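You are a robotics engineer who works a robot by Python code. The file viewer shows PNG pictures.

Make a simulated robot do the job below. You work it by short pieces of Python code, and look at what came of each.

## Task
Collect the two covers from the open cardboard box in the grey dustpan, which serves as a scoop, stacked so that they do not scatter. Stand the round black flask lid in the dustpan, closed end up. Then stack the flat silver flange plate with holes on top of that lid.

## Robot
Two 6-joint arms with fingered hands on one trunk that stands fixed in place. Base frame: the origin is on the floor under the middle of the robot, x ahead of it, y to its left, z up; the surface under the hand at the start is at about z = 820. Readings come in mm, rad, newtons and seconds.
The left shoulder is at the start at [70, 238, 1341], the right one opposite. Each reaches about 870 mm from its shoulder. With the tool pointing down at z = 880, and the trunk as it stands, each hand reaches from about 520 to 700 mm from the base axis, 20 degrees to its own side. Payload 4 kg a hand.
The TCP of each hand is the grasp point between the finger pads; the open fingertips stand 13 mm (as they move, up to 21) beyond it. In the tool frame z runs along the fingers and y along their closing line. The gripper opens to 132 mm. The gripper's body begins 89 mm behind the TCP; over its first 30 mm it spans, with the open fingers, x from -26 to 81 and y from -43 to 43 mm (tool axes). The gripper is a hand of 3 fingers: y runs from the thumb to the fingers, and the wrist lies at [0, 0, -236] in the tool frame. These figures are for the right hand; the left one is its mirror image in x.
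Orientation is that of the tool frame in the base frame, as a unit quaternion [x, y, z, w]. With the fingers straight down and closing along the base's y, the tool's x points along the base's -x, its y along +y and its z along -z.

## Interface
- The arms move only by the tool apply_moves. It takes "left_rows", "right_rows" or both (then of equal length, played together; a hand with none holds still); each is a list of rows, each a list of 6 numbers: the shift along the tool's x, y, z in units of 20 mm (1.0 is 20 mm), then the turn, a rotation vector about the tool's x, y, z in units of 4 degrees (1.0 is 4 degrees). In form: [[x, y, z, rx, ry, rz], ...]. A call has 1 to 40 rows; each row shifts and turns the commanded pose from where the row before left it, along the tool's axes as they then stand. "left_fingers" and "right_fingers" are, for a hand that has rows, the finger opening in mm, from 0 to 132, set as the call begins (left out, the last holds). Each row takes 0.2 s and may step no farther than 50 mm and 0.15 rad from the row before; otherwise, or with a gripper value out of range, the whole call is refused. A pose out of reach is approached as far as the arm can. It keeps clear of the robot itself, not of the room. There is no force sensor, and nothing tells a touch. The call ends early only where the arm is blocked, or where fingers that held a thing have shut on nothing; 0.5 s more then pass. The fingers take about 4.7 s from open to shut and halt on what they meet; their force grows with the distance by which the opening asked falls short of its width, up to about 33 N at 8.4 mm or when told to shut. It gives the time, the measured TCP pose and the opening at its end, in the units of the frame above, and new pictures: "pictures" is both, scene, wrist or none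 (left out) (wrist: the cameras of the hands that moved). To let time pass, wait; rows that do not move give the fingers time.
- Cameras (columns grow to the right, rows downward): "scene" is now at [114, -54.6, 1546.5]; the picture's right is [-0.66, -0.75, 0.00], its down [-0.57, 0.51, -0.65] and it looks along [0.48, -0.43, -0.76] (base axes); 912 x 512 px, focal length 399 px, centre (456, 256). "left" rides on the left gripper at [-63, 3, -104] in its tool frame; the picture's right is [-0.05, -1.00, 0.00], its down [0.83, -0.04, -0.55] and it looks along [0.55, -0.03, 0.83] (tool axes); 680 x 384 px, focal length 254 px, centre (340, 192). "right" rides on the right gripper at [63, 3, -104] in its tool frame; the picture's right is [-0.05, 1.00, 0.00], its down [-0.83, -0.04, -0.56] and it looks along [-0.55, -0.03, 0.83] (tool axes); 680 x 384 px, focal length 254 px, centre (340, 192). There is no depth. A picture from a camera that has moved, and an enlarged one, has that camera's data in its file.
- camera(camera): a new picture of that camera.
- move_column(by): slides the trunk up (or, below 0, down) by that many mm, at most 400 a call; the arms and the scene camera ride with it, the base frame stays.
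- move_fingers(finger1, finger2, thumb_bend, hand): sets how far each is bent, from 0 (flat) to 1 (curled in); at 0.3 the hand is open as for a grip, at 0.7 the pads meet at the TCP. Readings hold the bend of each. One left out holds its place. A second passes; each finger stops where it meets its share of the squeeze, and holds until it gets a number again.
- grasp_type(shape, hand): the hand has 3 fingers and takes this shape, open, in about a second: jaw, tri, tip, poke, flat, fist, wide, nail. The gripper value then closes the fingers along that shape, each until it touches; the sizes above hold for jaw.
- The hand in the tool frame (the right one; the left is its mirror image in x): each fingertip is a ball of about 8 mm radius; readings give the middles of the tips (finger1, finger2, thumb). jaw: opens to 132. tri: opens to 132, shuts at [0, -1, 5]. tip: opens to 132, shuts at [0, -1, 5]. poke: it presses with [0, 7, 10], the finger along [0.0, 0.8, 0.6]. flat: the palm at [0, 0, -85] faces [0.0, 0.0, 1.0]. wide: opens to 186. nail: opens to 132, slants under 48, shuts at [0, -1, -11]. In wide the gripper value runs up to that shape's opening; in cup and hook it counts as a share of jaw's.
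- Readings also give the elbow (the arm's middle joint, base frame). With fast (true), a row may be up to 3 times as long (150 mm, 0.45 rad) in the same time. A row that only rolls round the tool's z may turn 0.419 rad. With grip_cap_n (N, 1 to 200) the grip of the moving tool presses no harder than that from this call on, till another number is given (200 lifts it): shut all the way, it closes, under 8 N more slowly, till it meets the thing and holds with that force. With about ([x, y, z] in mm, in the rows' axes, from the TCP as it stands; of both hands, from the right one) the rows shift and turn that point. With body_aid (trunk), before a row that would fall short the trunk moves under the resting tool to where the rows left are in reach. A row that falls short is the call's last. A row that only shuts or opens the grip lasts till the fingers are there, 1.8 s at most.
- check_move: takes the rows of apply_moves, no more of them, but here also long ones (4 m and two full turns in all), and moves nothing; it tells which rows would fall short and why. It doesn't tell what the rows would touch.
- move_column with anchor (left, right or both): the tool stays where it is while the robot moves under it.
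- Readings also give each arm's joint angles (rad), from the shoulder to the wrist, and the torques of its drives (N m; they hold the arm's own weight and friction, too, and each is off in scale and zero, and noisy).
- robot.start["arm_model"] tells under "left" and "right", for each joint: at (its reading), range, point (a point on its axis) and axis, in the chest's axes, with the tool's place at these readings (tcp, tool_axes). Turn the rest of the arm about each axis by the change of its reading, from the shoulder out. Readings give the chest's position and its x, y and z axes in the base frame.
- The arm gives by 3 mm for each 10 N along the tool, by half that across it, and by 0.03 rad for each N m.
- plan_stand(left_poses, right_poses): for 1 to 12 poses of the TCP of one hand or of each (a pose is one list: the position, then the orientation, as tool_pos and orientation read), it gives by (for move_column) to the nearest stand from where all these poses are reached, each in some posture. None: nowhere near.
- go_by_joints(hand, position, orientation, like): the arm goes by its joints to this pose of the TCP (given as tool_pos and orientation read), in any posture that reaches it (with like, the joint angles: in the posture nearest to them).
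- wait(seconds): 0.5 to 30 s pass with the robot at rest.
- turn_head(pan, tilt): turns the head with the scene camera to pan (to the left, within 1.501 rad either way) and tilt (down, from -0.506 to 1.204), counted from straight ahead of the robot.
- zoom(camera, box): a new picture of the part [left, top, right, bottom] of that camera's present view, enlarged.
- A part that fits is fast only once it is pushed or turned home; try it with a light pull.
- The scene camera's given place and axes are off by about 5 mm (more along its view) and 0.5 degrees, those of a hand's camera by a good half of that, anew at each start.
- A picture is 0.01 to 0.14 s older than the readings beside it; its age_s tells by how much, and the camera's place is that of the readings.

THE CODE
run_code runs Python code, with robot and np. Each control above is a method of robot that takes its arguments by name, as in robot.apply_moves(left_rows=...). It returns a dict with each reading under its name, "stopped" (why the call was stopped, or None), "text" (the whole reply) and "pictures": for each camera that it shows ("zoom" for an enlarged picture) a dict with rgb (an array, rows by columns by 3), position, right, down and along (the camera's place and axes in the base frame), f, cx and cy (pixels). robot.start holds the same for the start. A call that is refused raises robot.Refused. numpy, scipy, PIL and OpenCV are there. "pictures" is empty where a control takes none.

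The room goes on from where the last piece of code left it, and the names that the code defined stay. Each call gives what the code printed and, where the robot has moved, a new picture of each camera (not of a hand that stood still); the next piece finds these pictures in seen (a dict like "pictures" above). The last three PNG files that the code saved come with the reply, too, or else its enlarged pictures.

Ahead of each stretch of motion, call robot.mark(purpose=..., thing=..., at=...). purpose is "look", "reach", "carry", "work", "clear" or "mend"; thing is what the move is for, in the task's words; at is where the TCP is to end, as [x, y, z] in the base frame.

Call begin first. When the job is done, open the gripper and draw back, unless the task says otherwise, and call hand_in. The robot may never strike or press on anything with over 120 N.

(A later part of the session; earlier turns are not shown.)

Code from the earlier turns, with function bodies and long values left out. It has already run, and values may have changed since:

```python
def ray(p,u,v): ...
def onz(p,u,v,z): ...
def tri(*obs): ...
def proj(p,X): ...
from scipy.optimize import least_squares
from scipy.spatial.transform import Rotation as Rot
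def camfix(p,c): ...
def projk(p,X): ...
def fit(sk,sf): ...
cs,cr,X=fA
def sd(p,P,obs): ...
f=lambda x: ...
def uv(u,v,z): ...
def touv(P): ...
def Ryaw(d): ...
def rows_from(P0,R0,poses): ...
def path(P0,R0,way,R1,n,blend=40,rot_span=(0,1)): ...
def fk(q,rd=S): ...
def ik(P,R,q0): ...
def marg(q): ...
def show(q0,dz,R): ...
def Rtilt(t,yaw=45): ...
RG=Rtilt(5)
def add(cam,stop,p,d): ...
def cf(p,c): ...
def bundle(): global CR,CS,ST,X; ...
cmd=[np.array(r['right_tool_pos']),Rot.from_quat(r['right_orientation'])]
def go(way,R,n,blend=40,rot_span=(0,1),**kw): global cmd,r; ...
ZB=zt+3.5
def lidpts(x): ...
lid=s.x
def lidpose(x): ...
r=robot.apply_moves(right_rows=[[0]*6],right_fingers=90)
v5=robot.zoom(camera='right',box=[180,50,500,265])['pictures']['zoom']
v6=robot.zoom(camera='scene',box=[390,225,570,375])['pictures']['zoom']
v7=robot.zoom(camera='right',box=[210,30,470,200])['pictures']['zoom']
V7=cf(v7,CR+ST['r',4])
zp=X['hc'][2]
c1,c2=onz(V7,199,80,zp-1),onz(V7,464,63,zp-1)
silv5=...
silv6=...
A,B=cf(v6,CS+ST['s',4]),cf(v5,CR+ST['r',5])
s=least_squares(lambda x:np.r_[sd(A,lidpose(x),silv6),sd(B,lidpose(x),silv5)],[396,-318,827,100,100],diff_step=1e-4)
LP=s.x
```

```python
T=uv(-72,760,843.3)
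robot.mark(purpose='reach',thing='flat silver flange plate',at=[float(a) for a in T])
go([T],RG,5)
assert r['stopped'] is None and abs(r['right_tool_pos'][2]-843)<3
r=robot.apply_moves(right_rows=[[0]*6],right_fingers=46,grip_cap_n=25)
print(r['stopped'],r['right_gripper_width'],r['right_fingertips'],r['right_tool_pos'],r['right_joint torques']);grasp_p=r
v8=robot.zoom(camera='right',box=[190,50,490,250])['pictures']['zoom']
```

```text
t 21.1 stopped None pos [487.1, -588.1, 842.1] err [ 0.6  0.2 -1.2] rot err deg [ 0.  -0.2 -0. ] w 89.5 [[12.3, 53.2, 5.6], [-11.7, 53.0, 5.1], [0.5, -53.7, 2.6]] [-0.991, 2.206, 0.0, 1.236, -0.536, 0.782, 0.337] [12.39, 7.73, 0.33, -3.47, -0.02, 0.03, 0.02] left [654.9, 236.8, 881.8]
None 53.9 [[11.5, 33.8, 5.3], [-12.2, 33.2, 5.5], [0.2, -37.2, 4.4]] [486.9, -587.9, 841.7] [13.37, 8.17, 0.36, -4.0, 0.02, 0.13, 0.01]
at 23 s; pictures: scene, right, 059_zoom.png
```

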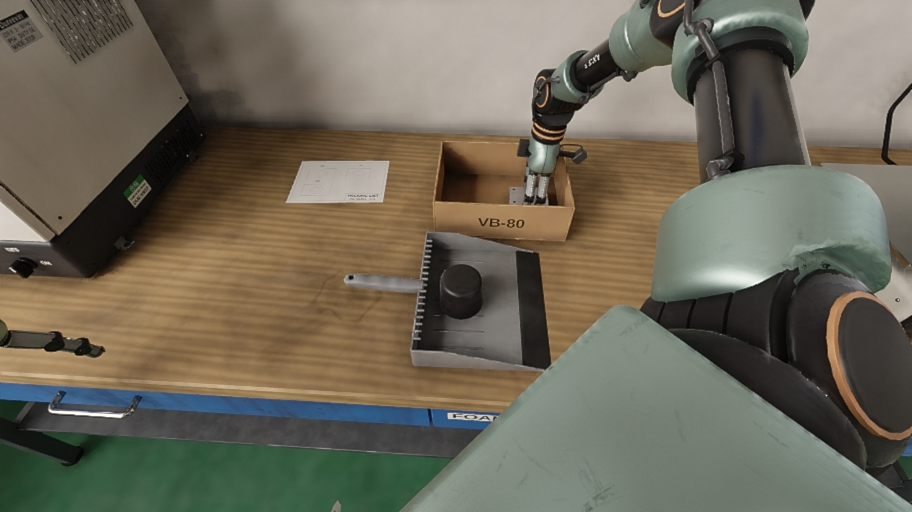

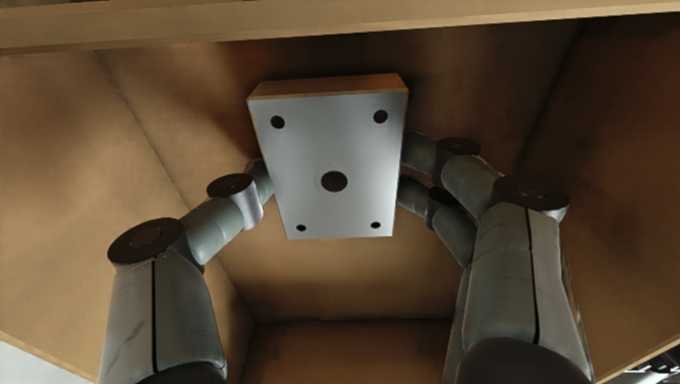

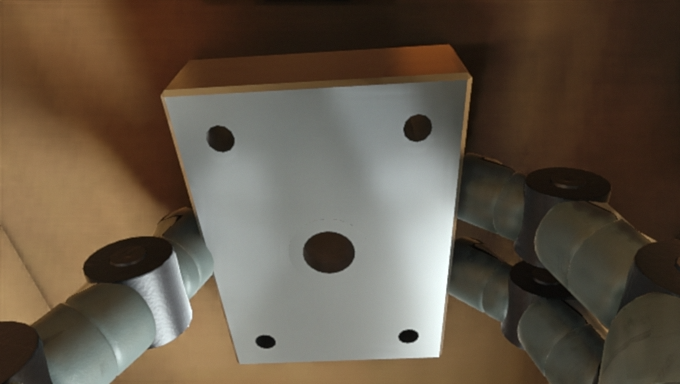

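```python
HM={'hc':(0,0),'h1':(30,20),'h2':(-30,20),'h3':(-30,-20),'h4':(30,-20)}
def platepose(p,d,x0):
    def M(x,pts):return Rot.from_rotvec(np.radians(x[3])*uv(1,0,0)+np.radians(x[4])*uv(0,1,0)+np.radians(x[5])*uv(0,0,1)).apply([uv(*q) for q in pts])+x[:3]
    s=least_squares(lambda x:(proj(p,M(x,[(*HM[k],0) for k in d]))-np.array(list(d.values()))).ravel(),[*x0,0,0,0])
    print('top centre uvz',touv(s.x[:3]),'rot u,v,z',s.x[3:],s.fun)
    for t in(1,18,20,22):print(t,proj(p,M(s.x,[(-39,30,-t),(-39,-30,-t)])).ravel())
    return s.x
pp=platepose(cf(v8,CR),{'hc':(329,252),'h2':(220.5,138.5),'h3':(417.5,128),'h1':(265.3,341.7),'h4':(408.3,336.3)},X['hc'])
print(touv(r['right_tool_pos']))
```

```text
top centre uvz [-71.3 763.6 849.9] rot u,v,z [ 0.1  0.2 -0.2] [-0.2  0.4  0.1 -0.1 -0.  -0.1  0.1 -0.1 -0.  -0.1]
1 [161.2  95.1 471.6  77.3]
18 [183.2  69.  455.3  52.9]
20 [185.5  66.4 453.7  50.5]
22 [187.7  63.8 452.1  48.1]
[-71.4 760.  841.7]
at 23 s; pictures: none, as the robot has not moved
```

```python
T=uv(57.2,501.5,922)
robot.mark(purpose='carry',thing='flat silver flange plate',at=[float(T[0]),float(T[1]),904])
go([[*cmd[0][:2],965],[*T[:2],965],T],RG,20,blend=45)
v9=robot.zoom(camera='scene',box=[390,225,570,375])['pictures']['zoom']
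v10=robot.zoom(camera='right',box=[190,50,490,250])['pictures']['zoom']
```

```text
t 28.0 stopped None pos [396.3, -313.2, 921.7] err [ 1.2  1.  -0.3] rot err deg [-0.2 -0.  -0.2] w 53.9 [[11.5, 33.8, 5.3], [-12.2, 33.2, 5.5], [0.2, -37.2, 4.4]] [-0.49, 2.456, 0.0, 2.272, -1.203, 0.553, 1.539] [9.96, 6.4, 0.31, -2.3, -0.05, -0.09, -0.01] left [655.0, 237.0, 881.7]
at 28 s; pictures: scene, right, 063_zoom.png, 064_zoom.png
```

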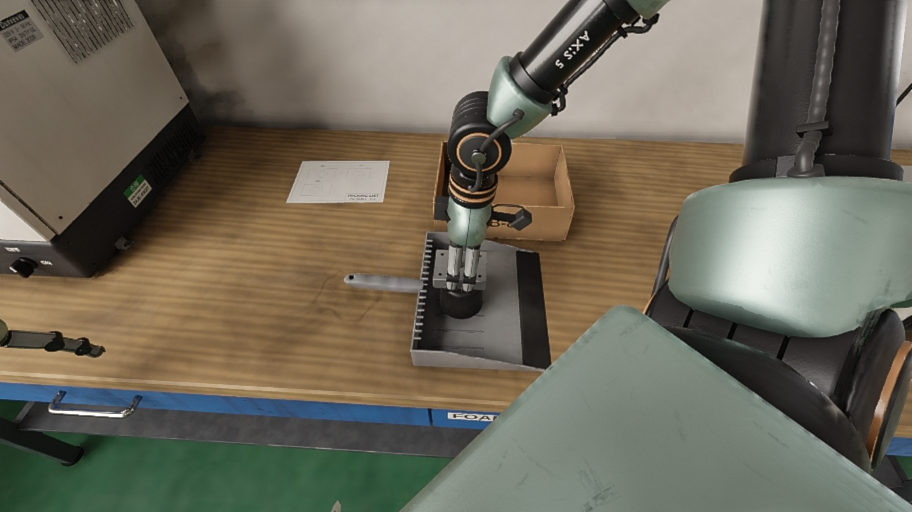

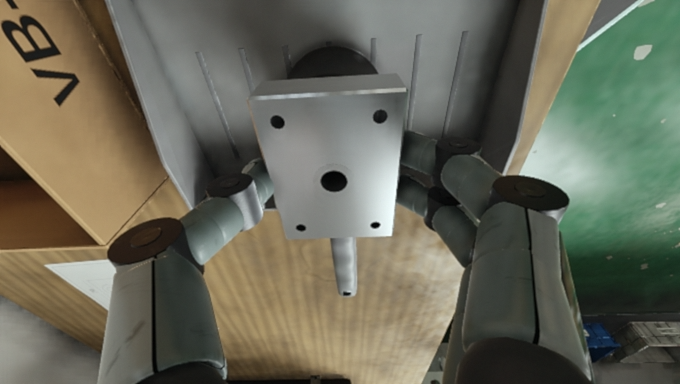

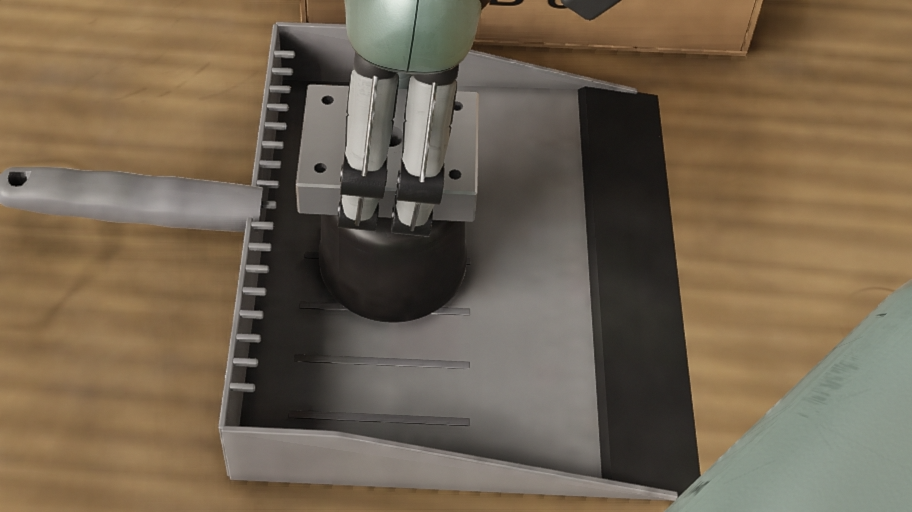

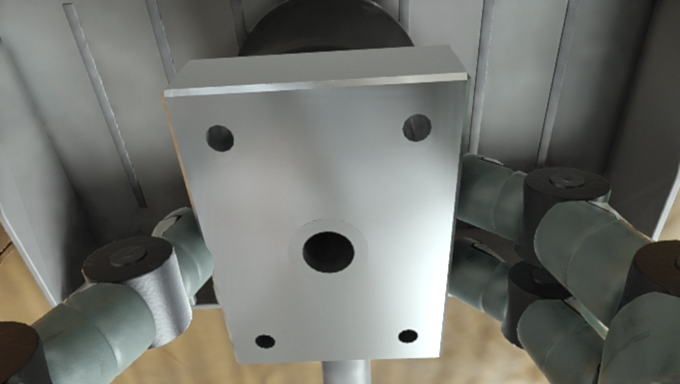

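```python
A,B=cf(v9,CS+ST['s',4]),cf(v10,CR)
pp=platepose(B,{'hc':(328.5,251.7),'h2':(220,138),'h3':(417,127.7),'h1':(265,341.3),'h4':(408,336)},[397,-316,930])
ps=platepose(A,{'h1':(327.5,100),'h4':(320.5,168),'h3':(455.5,174.5),'h2':(457.5,106)},[397,-316,930])
for a,b in(((327.5,100),(265,341.3)),((320.5,168),(408,336)),((455.5,174.5),(417,127.7)),((473,221),(449,44))):
    x,e=tri((A,*a),(B,*b));print(touv(x),e)
```

```text
top centre uvz [ 59.5 502.7 928.5] rot u,v,z [ 0.2  0.1 -0.3] [-0.1  0.4  0.1 -0.  -0.  -0.2  0.  -0.1 -0.  -0.1]
1 [160.6  94.6 471.2  77. ]
18 [182.9  68.6 455.1  52.5]
20 [185.2  65.9 453.4  50.1]
22 [187.4  63.3 451.9  47.7]
top centre uvz [ 59.  503.3 927.4] rot u,v,z [ 0.1  0.3 -0.1] [ 0.2 -0.  -0.1  0.   0.1  0.  -0.2 -0. ]
1 [477.   92.  475.6 195. ]
18 [474.8 115.6 473.4 217.8]
20 [474.6 118.3 473.1 220.5]
22 [474.3 121.  472.9 223.1]
[ 89.1 522.6 928.6] [0.2, 0.2]
[ 89.  482.7 928.8] [0.3, 0.3]
[ 29.4 482.5 928.5] [0.3, 0.3]
[ 20.  473.2 906.6] [0.2, 0.2]
at 28 s; pictures: none, as the robot has not moved
```

```python
go([cmd[0]+uv(-1.5,2,-16)],RG,5)
v11=robot.zoom(camera='scene',box=[390,225,570,375])['pictures']['zoom']
v12=robot.zoom(camera='right',box=[190,50,490,250])['pictures']['zoom']
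```

```text
t 29.2 stopped None pos [396.7, -314.9, 907.8] err [1.3 1.7 1.8] rot err deg [ 0.1 -0.3 -0.3] w 53.9 [[11.5, 33.8, 5.3], [-12.2, 33.2, 5.5], [0.2, -37.2, 4.4]] [-0.538, 2.442, 0.0, 2.262, -1.265, 0.531, 1.58] [7.59, 6.33, 0.39, -1.4, 0.07, 0.35, -0.07] left [655.9, 238.1, 881.3]
at 29 s; pictures: scene, right, 068_zoom.png, 069_zoom.png
```

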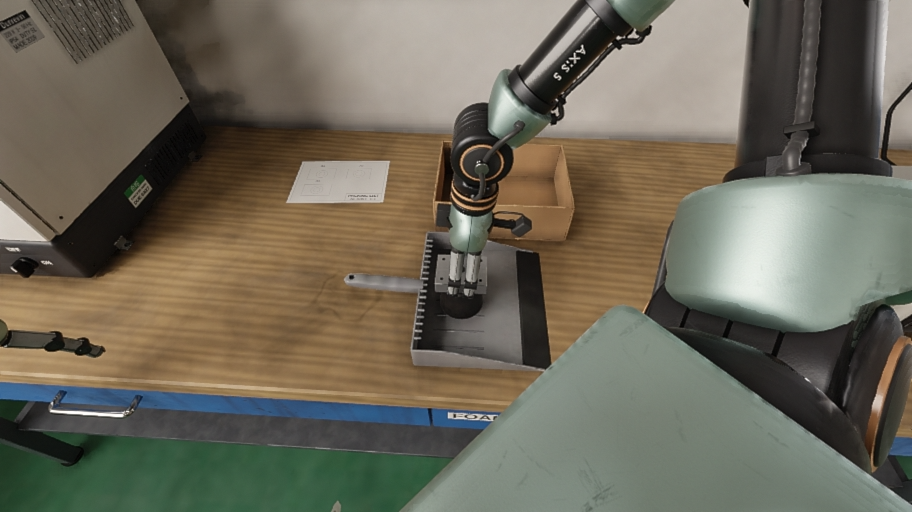

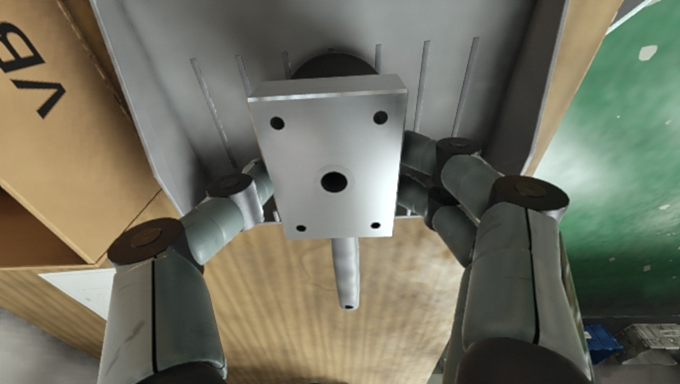

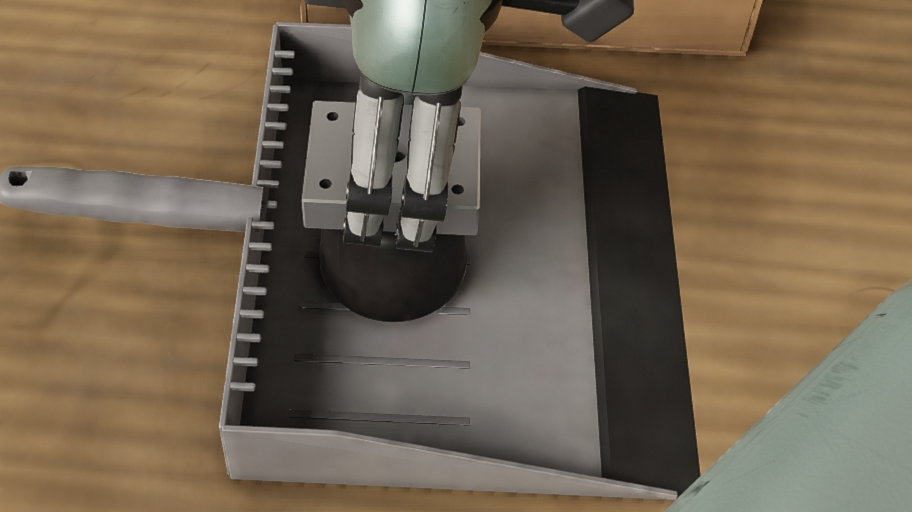

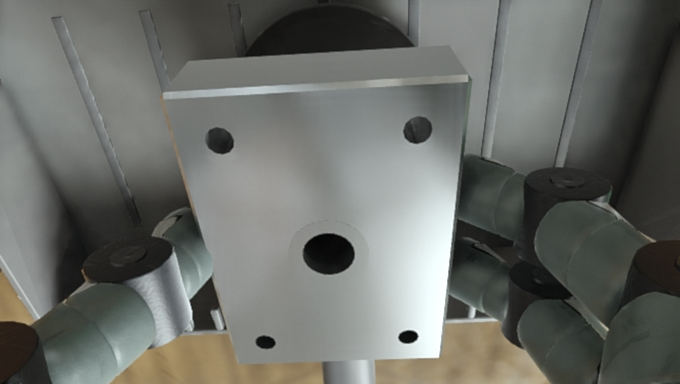

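```python
E=uv(20,560,1040)
robot.mark(purpose='clear',thing='flat silver flange plate',at=[float(a) for a in E])
r=robot.apply_moves(right_rows=[[0]*6],right_fingers=90)
print(r['right_gripper_width'],r['right_fingertips'])
assert r['right_gripper_width']>82
go([[*cmd[0][:2],985],E],RG,9,blend=35,right_fingers=132)
v13=robot.zoom(camera='scene',box=[390,225,570,375])['pictures']['zoom']
v14=robot.zoom(camera='right',box=[290,40,510,200])['pictures']['zoom']
```

```text
87.4 [[11.6, 53.3, 4.9], [-12.5, 52.6, 4.8], [0.5, -53.7, 4.0]]
t 33.0 stopped None pos [409.3, -381.9, 1038.8] err [-0.8 -0.1 -1.2] rot err deg [ 0.  -0.2 -0.1] w 132.0 [[11.9, 73.9, 4.2], [-12.2, 74.3, 5.5], [0.6, -75.3, 4.1]] [-0.059, 2.115, 0.0, 2.112, -1.096, 1.161, 1.262] [6.62, 10.61, 0.37, -2.3, -0.03, 0.02, 0.01] left [656.4, 237.0, 882.1]
at 33 s; pictures: scene, right, 074_zoom.png, 075_zoom.png
```

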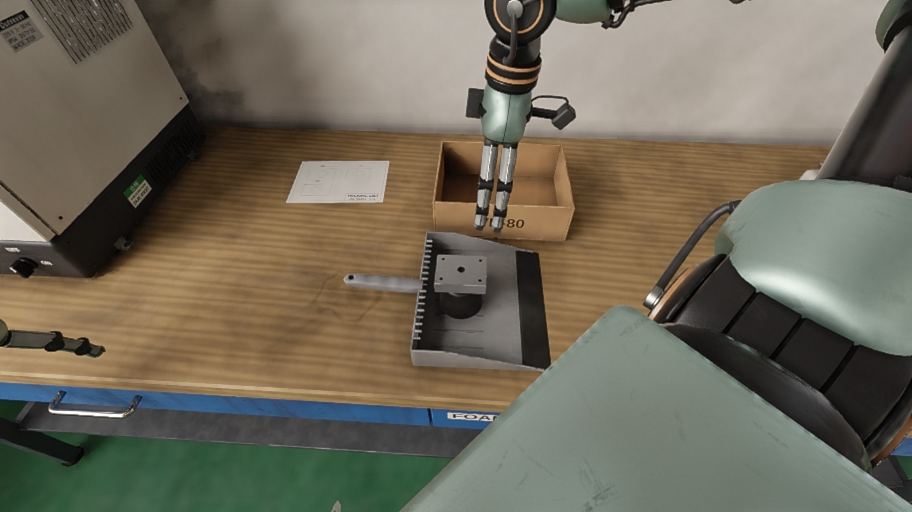

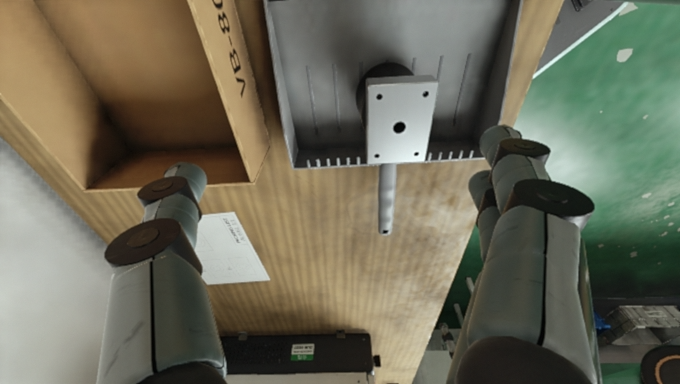

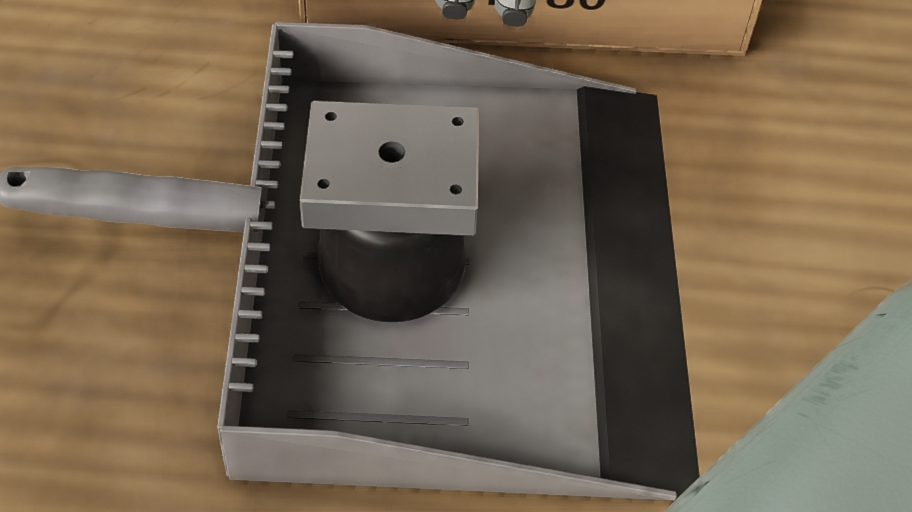

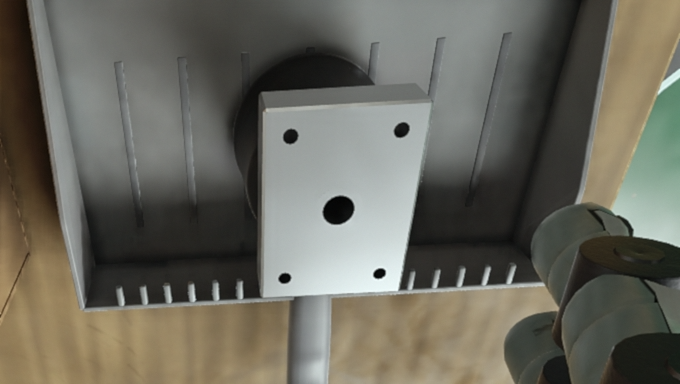

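```python
platepose(cf(v13,CS+ST['s',4]),{'hc':(392,152),'h1':(330.5,116.5),'h4':(323.3,184),'h3':(456,189.3),'h2':(457.7,121.5)},[397,-316,914])
platepose(cf(v14,CR),{'hc':(338.5,210),'h2':(290.5,136),'h3':(402,130),'h1':(284.7,278),'h4':(379.5,273.5)},[397,-316,914])
print('lid',touv(LP[:3]))
```

```text
top centre uvz [ 57.9 505.2 913.5] rot u,v,z [ 0.1 -0.5 -0.1] [-0.2  0.1 -0.   0.   0.1 -0.1  0.   0.   0.1 -0.1]
1 [477.1 107.4 475.7 209.4]
18 [475.5 130.2 474.  231.5]
20 [475.3 132.9 473.8 234.1]
22 [475.1 135.5 473.6 236.6]
top centre uvz [ 56.8 504.4 914.3] rot u,v,z [ 0.3 -0.8 -0.2] [-0.1  0.1  0.1  0.1 -0.  -0.1 -0.  -0.1  0.   0.1]
1 [263.1 111.2 434.1 101.4]
18 [259.5  96.8 420.6  87.4]
20 [259.1  95.2 419.2  85.9]
22 [258.7  93.7 417.7  84.4]
lid [ 57.5 504.9 826.7]
at 33 s; pictures: none, as the robot has not moved
```

Request:
hand_in()

```text
Handed in.
```

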